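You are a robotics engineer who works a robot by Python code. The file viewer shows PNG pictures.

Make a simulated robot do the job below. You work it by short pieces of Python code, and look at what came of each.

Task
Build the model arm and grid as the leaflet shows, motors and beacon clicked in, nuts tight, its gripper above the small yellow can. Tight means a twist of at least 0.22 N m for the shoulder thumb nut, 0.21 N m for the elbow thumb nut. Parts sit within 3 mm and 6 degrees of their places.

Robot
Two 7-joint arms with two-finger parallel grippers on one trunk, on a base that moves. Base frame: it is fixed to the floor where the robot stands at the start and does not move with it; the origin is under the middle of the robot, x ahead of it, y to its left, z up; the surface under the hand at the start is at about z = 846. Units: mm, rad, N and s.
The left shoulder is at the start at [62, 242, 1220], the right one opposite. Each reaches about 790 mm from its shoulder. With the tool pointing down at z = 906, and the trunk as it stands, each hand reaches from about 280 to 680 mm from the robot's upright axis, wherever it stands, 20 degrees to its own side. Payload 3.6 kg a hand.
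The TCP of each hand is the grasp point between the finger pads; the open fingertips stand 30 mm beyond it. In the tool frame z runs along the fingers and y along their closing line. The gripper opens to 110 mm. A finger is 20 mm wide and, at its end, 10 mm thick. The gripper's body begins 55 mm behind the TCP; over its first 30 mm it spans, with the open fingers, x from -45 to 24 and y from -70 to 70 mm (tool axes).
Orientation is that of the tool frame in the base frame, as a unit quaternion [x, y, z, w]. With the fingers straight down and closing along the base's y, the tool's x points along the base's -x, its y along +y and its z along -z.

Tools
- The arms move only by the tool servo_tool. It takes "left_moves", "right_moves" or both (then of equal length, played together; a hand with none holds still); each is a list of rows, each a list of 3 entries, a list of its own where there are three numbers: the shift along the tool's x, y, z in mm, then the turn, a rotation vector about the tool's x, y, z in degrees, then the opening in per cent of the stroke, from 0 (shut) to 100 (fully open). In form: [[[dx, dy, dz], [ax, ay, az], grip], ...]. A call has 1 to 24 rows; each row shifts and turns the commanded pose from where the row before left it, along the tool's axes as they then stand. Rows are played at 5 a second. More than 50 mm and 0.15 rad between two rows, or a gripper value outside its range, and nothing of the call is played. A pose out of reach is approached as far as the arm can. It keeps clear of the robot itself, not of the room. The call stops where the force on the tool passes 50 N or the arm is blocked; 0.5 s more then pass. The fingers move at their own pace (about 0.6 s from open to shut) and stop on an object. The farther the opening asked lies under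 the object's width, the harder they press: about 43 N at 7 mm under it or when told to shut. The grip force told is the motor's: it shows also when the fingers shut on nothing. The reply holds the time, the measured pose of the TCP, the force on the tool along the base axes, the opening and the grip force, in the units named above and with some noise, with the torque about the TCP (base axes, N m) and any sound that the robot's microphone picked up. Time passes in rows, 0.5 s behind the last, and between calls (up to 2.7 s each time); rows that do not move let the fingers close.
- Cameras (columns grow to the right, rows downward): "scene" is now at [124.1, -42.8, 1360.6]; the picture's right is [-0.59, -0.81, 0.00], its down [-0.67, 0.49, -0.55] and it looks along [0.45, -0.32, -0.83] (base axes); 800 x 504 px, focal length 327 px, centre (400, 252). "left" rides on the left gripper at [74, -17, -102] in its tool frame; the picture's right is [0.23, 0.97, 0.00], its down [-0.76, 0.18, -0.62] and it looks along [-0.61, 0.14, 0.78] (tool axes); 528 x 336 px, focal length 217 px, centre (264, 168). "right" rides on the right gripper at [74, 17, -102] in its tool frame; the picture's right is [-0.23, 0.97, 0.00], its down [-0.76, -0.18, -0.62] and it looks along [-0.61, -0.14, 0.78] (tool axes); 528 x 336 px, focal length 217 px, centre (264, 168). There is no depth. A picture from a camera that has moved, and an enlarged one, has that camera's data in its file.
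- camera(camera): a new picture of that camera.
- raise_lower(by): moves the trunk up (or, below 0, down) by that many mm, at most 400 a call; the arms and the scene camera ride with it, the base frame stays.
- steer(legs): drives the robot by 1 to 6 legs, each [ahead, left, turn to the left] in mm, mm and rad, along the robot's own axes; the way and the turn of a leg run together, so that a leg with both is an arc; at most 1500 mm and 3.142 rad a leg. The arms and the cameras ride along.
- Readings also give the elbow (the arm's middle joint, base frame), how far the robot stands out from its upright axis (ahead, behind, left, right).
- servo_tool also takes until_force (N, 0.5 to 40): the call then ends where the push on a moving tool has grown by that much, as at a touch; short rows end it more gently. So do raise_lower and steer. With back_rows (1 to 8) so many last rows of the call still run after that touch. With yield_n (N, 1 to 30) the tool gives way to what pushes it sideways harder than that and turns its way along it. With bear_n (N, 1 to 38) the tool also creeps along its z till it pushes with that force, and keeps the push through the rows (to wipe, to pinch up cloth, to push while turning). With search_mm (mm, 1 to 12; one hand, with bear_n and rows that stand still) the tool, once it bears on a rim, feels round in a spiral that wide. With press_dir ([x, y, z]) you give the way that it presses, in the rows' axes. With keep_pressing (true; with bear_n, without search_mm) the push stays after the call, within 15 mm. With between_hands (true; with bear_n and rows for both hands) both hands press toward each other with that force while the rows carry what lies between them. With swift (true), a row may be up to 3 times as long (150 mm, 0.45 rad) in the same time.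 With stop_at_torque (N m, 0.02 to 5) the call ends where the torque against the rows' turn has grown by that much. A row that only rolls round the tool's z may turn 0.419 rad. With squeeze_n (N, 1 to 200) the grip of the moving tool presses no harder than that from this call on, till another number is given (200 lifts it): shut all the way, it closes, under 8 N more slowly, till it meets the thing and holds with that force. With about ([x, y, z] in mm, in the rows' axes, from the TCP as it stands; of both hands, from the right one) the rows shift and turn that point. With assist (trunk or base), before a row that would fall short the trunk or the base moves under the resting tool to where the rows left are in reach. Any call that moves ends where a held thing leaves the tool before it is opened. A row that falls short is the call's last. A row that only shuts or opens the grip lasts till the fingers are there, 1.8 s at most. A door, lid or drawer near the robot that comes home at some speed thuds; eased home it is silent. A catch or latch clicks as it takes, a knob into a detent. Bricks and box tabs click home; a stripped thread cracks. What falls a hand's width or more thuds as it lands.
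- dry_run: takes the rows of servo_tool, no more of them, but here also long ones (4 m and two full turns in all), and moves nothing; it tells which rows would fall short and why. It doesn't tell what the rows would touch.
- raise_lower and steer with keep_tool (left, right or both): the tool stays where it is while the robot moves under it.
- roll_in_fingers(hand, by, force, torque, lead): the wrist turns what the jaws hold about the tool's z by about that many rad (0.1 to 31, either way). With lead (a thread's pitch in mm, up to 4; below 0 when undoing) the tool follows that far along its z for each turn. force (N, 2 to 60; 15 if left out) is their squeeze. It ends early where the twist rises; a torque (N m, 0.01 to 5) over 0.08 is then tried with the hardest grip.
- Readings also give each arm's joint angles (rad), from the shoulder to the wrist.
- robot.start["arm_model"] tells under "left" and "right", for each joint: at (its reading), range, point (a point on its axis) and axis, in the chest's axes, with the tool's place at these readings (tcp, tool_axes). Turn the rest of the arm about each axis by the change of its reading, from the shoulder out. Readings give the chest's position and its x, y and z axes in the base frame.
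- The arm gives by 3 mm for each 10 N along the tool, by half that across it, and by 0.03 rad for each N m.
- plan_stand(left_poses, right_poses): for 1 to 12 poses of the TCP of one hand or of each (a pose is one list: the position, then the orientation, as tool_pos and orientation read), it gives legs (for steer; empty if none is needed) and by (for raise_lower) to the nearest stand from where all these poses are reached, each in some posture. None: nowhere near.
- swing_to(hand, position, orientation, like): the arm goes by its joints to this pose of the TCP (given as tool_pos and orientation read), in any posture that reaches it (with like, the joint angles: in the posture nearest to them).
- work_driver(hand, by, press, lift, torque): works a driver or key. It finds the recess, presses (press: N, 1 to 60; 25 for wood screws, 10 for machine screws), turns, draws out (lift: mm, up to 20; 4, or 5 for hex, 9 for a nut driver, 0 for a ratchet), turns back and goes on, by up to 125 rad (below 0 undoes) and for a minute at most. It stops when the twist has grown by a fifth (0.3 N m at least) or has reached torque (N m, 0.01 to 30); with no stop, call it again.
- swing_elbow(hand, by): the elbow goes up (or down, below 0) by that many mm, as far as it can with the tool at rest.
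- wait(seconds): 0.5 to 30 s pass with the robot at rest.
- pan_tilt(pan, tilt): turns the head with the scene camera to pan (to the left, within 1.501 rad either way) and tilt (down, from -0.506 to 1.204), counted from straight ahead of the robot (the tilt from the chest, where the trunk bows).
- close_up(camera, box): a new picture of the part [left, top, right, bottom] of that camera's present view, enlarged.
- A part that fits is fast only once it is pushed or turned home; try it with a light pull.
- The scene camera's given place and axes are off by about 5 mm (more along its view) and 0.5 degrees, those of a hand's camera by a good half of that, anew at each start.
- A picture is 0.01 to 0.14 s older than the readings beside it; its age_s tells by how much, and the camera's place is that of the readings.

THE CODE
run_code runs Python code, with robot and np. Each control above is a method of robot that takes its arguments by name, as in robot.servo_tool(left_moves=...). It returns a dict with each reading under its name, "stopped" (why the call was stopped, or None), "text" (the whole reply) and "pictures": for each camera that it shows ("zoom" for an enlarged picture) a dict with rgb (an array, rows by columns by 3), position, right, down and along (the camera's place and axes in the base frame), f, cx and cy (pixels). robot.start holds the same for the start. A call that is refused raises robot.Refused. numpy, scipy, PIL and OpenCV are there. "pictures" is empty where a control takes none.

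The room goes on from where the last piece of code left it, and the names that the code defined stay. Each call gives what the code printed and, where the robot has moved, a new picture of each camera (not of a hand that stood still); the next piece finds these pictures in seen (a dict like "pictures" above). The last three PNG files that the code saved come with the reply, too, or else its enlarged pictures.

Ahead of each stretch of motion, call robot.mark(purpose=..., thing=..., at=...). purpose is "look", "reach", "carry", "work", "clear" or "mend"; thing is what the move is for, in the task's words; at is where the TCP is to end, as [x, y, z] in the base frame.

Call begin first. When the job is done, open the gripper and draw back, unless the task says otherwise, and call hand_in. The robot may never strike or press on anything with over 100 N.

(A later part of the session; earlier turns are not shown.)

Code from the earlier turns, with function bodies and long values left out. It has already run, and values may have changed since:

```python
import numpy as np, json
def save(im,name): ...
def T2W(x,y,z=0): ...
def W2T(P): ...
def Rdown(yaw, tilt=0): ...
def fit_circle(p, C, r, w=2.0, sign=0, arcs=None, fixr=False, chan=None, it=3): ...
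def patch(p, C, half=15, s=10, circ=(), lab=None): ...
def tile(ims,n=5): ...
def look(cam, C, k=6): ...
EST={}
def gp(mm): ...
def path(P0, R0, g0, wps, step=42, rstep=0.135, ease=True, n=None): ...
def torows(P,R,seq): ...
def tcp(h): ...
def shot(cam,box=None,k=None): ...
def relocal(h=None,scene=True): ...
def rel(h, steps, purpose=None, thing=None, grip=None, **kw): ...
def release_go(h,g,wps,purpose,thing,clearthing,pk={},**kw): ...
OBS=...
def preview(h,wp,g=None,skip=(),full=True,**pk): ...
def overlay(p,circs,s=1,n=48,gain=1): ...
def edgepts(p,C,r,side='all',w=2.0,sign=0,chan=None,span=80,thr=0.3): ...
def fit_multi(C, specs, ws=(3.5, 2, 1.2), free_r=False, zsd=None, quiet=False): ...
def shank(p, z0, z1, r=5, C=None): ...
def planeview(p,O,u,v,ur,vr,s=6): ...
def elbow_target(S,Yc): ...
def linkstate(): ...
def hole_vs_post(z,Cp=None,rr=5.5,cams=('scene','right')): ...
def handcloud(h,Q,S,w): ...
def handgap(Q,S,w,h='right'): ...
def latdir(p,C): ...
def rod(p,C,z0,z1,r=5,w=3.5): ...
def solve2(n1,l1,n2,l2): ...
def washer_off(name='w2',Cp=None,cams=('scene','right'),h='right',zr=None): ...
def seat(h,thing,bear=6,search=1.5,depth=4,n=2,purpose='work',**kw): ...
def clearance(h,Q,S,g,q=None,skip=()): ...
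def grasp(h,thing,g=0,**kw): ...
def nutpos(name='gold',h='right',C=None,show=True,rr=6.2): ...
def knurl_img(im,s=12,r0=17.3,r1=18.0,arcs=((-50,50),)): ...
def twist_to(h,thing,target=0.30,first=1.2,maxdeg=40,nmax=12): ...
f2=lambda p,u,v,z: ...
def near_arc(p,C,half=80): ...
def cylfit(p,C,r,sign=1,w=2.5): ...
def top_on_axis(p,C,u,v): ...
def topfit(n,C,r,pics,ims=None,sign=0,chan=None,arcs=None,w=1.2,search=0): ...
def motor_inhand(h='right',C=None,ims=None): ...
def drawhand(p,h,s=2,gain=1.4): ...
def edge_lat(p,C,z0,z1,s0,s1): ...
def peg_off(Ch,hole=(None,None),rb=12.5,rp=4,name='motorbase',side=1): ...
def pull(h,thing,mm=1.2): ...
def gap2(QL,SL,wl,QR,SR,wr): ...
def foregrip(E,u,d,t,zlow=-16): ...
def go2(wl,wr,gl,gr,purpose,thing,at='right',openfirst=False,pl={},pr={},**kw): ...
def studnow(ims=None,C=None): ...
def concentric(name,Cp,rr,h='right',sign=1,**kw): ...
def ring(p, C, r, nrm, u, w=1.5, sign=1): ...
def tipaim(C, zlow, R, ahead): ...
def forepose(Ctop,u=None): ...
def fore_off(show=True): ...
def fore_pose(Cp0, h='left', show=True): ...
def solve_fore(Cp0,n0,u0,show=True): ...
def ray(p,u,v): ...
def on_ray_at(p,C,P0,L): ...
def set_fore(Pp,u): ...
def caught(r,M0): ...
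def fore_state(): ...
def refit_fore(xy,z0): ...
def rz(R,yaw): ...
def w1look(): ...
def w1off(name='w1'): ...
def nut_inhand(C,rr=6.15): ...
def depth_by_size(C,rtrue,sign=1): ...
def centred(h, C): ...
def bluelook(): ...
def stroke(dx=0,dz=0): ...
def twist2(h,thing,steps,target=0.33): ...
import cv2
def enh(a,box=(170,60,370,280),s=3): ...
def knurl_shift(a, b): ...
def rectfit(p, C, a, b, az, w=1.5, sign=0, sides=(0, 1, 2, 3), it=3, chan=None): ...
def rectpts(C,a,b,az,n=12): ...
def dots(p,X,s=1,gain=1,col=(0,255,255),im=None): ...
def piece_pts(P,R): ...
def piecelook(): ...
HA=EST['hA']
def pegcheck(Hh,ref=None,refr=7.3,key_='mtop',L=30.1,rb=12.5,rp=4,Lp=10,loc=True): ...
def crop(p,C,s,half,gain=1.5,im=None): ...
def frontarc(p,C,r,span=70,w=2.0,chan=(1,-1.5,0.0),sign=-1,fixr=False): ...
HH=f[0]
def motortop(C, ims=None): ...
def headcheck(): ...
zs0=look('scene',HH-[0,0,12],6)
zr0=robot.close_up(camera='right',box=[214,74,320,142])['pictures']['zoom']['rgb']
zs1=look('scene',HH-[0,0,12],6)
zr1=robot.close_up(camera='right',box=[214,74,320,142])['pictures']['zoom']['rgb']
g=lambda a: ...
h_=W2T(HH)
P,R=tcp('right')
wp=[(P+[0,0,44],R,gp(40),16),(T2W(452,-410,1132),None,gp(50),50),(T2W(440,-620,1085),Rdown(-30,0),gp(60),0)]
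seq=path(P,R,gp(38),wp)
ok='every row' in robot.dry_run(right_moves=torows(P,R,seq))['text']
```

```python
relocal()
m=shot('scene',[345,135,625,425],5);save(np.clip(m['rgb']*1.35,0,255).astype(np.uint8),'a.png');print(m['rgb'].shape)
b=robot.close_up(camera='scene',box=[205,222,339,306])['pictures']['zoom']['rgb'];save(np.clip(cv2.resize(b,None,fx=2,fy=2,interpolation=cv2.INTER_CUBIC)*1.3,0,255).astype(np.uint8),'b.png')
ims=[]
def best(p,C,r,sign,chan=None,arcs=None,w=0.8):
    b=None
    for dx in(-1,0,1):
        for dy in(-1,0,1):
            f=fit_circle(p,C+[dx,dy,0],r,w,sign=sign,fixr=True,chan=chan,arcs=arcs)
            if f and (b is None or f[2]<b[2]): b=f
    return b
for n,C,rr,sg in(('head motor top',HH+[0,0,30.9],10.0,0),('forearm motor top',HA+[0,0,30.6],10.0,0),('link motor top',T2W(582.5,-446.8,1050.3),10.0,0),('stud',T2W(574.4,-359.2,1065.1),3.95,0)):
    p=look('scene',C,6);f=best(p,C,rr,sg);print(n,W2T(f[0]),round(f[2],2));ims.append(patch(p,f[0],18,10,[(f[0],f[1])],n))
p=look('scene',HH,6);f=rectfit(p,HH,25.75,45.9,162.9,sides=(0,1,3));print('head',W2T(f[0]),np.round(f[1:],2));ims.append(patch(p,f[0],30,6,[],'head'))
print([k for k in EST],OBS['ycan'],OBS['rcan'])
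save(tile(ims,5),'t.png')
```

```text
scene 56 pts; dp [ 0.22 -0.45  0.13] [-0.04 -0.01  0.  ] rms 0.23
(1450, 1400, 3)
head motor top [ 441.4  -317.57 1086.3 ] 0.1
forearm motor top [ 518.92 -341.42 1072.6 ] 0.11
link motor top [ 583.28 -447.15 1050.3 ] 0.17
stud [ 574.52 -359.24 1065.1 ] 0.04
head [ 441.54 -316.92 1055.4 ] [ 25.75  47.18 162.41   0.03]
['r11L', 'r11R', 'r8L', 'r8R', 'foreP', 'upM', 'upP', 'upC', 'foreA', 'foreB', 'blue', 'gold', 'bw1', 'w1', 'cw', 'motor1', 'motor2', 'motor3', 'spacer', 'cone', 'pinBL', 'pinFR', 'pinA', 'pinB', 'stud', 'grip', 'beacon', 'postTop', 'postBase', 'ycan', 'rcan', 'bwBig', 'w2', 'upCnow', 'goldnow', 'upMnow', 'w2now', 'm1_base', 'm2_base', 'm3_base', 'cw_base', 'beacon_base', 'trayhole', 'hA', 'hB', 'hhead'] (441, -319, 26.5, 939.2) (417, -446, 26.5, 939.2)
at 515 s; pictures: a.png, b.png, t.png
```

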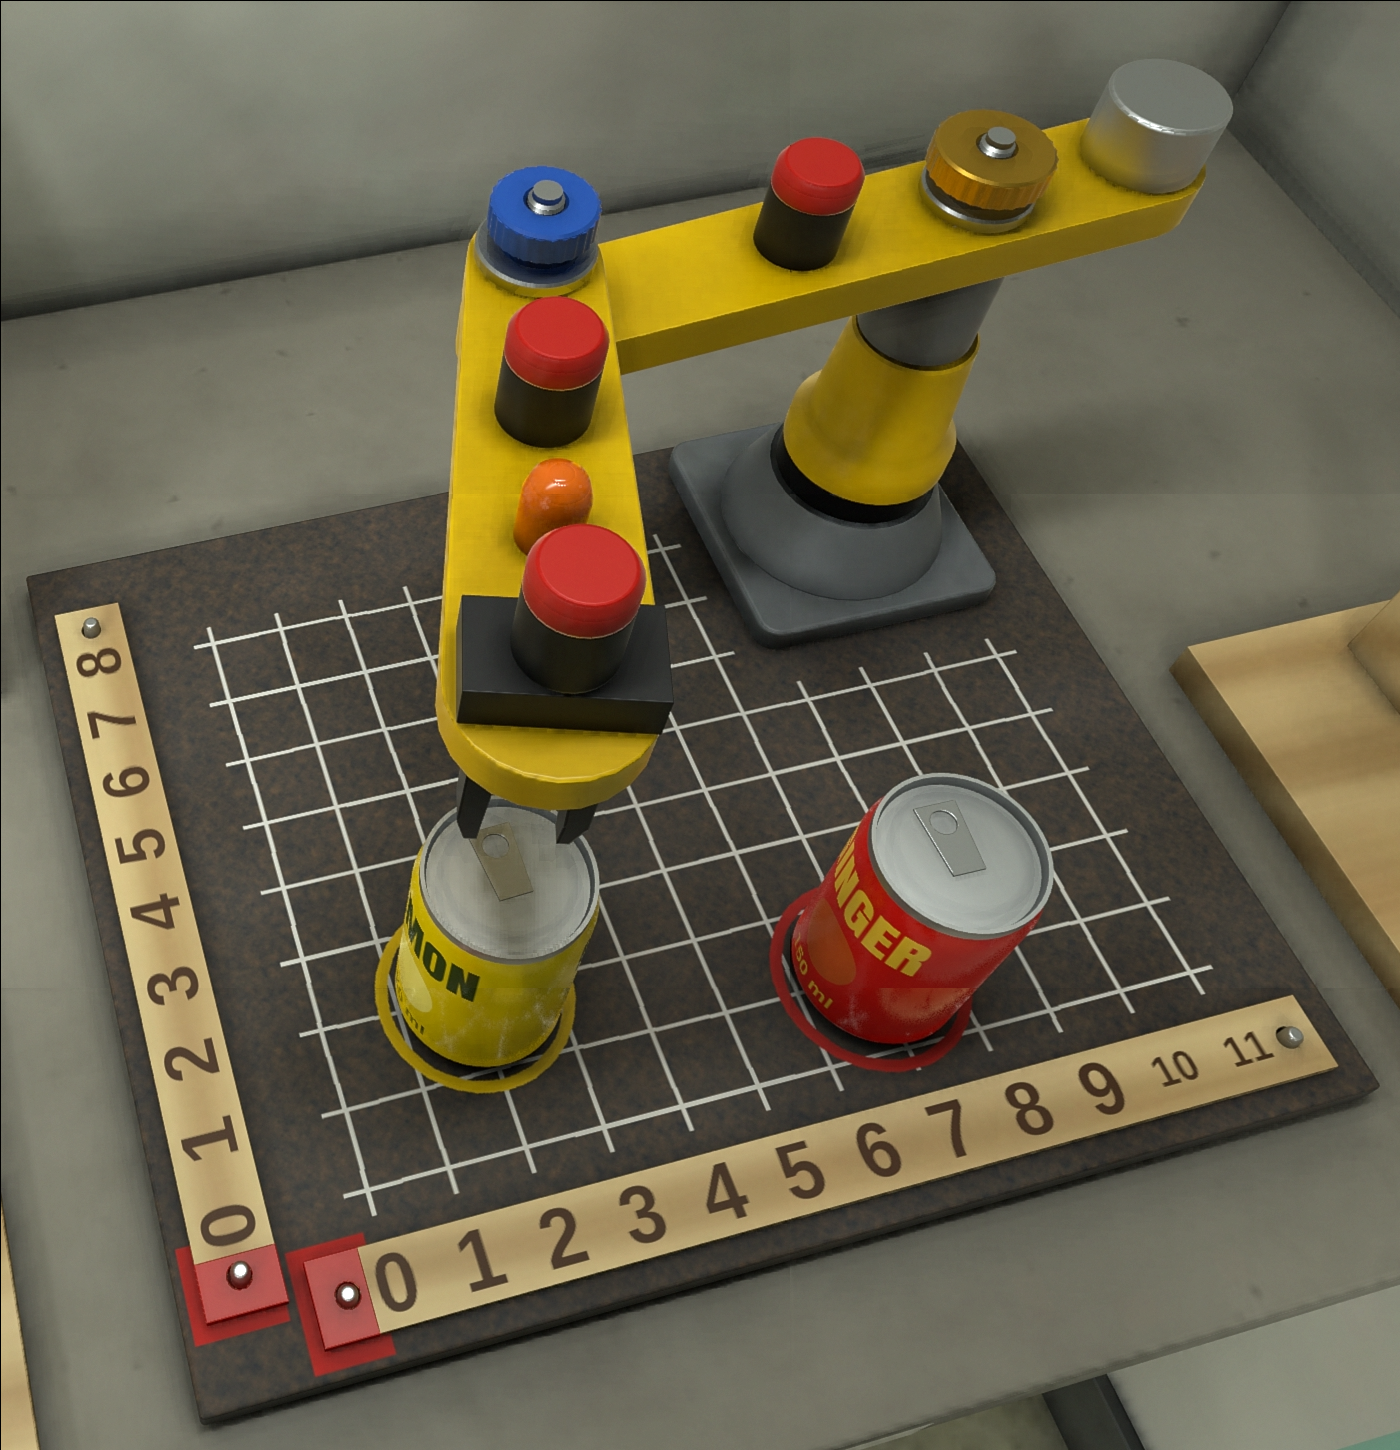

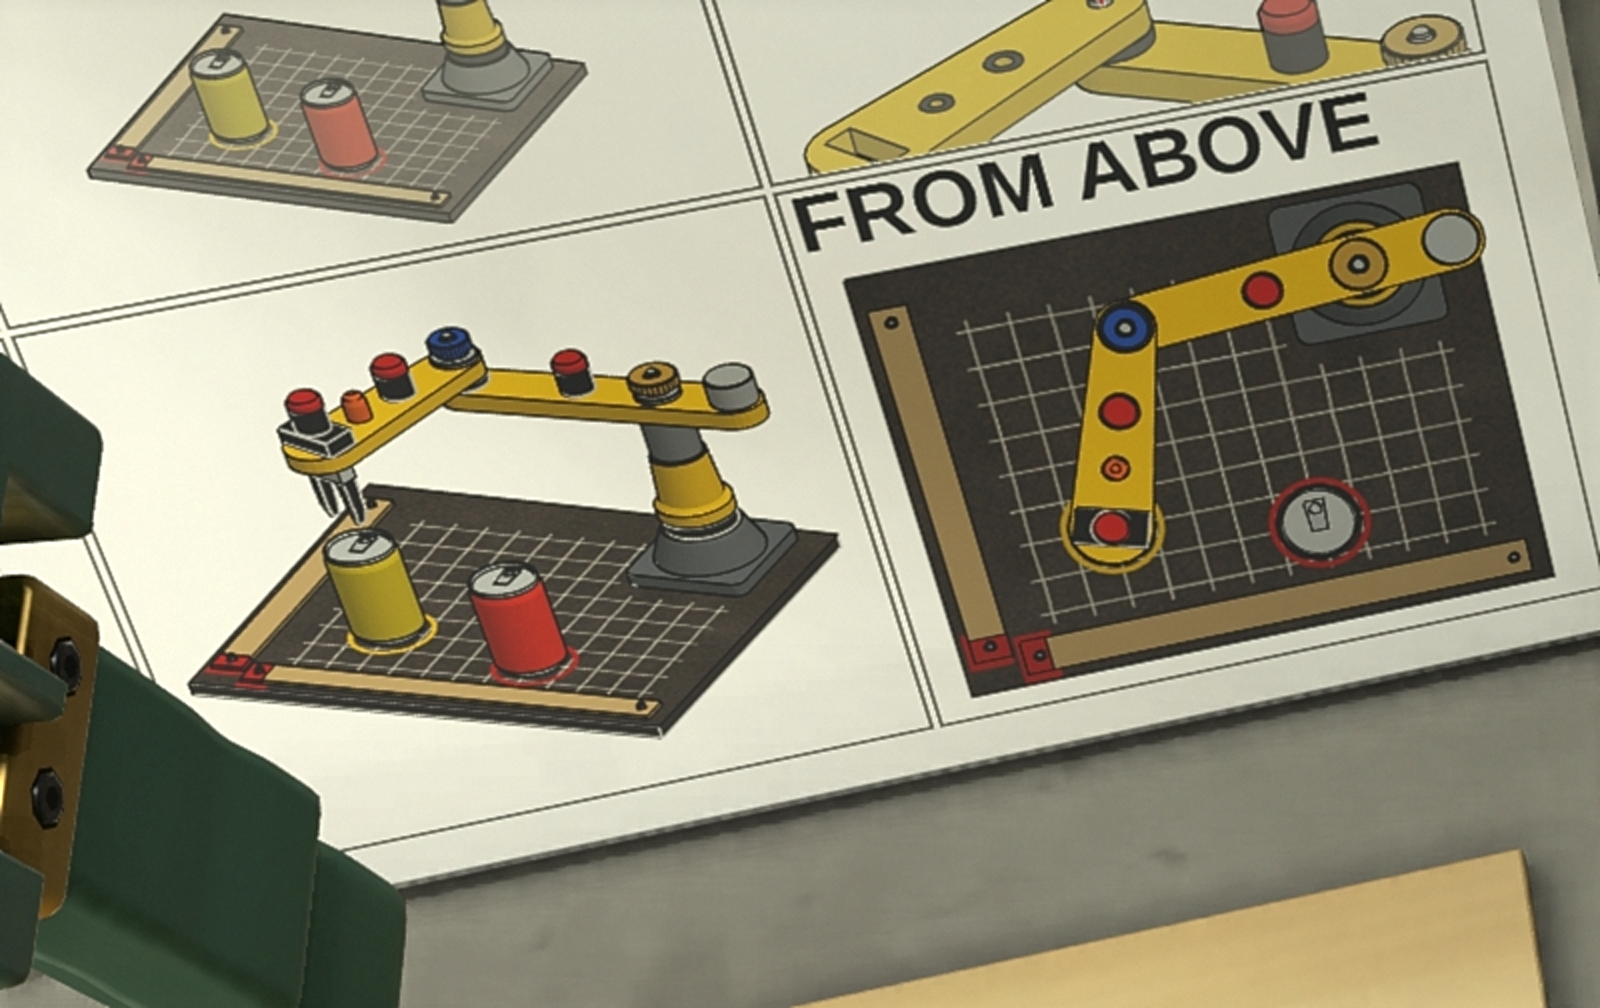

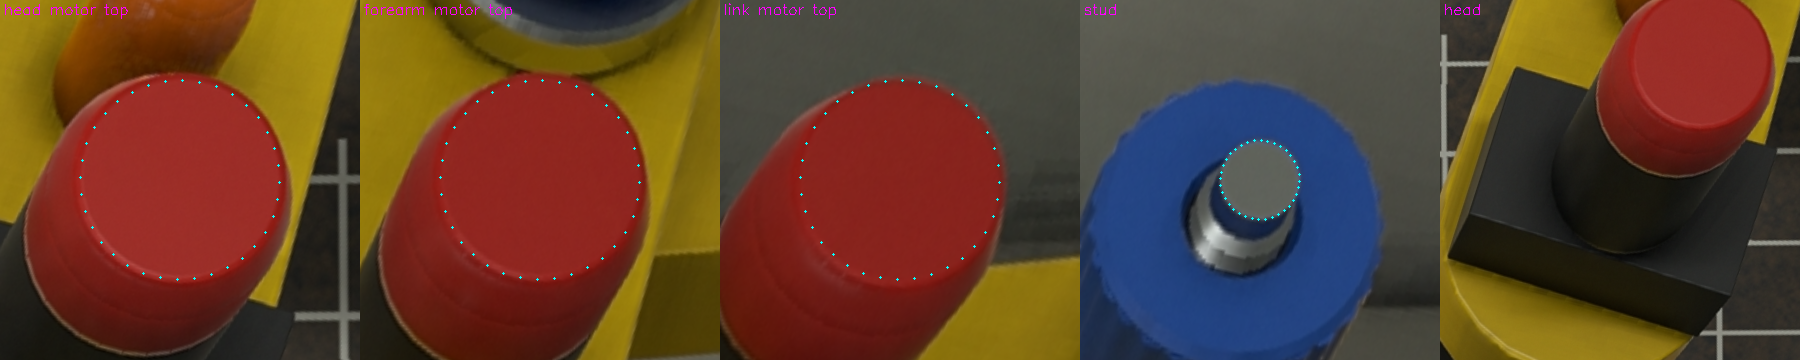

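```python
ims=[]
for n,c in(('yellow',(440.8,-318.9)),('red',(417,-446))):
    C=T2W(*c,939.2);p=look('scene',C,5);d=p['position']-C;a=np.degrees(np.arctan2(d[1],d[0]))
    f=fit_circle(p,C,24.5,2.0,sign=0,arcs=[(a-115,a+115)]);print(n,'top',W2T(f[0]),np.round(f[1:],2));ims.append(patch(p,f[0],40,6,[(f[0],f[1])],n))
    C=T2W(*c,851.6);p=look('scene',C,5)
    g=fit_circle(p,C,33,3.0,sign=-1,chan=(1,0,-1),arcs=[(a-85,a+85)]);print(n,'ring',W2T(g[0]),np.round(g[1:],2));ims.append(patch(p,g[0],40,6,[(g[0],g[1])],n+' ring'))
save(tile(ims,4),'t.png')
```

```text
yellow top [ 441.39 -319.25  939.2 ] [25.05  0.03]
yellow ring [ 441.26 -318.77  851.6 ] [32.39  0.07]
red top [ 417.59 -445.9   939.2 ] [25.06  0.03]
red ring [ 416.67 -445.99  851.6 ] [32.4   0.07]
at 515 s; pictures: t.png
```

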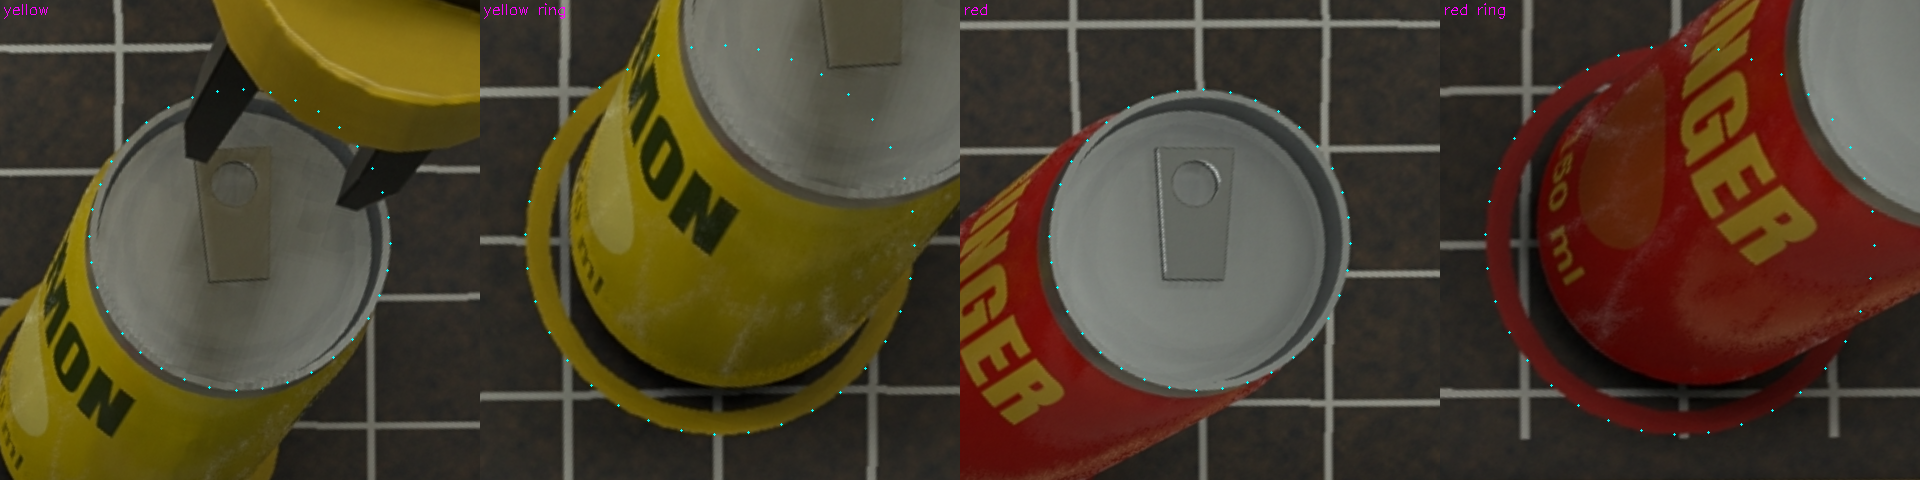

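Request:
hand_in()

```text
Handed in.
```

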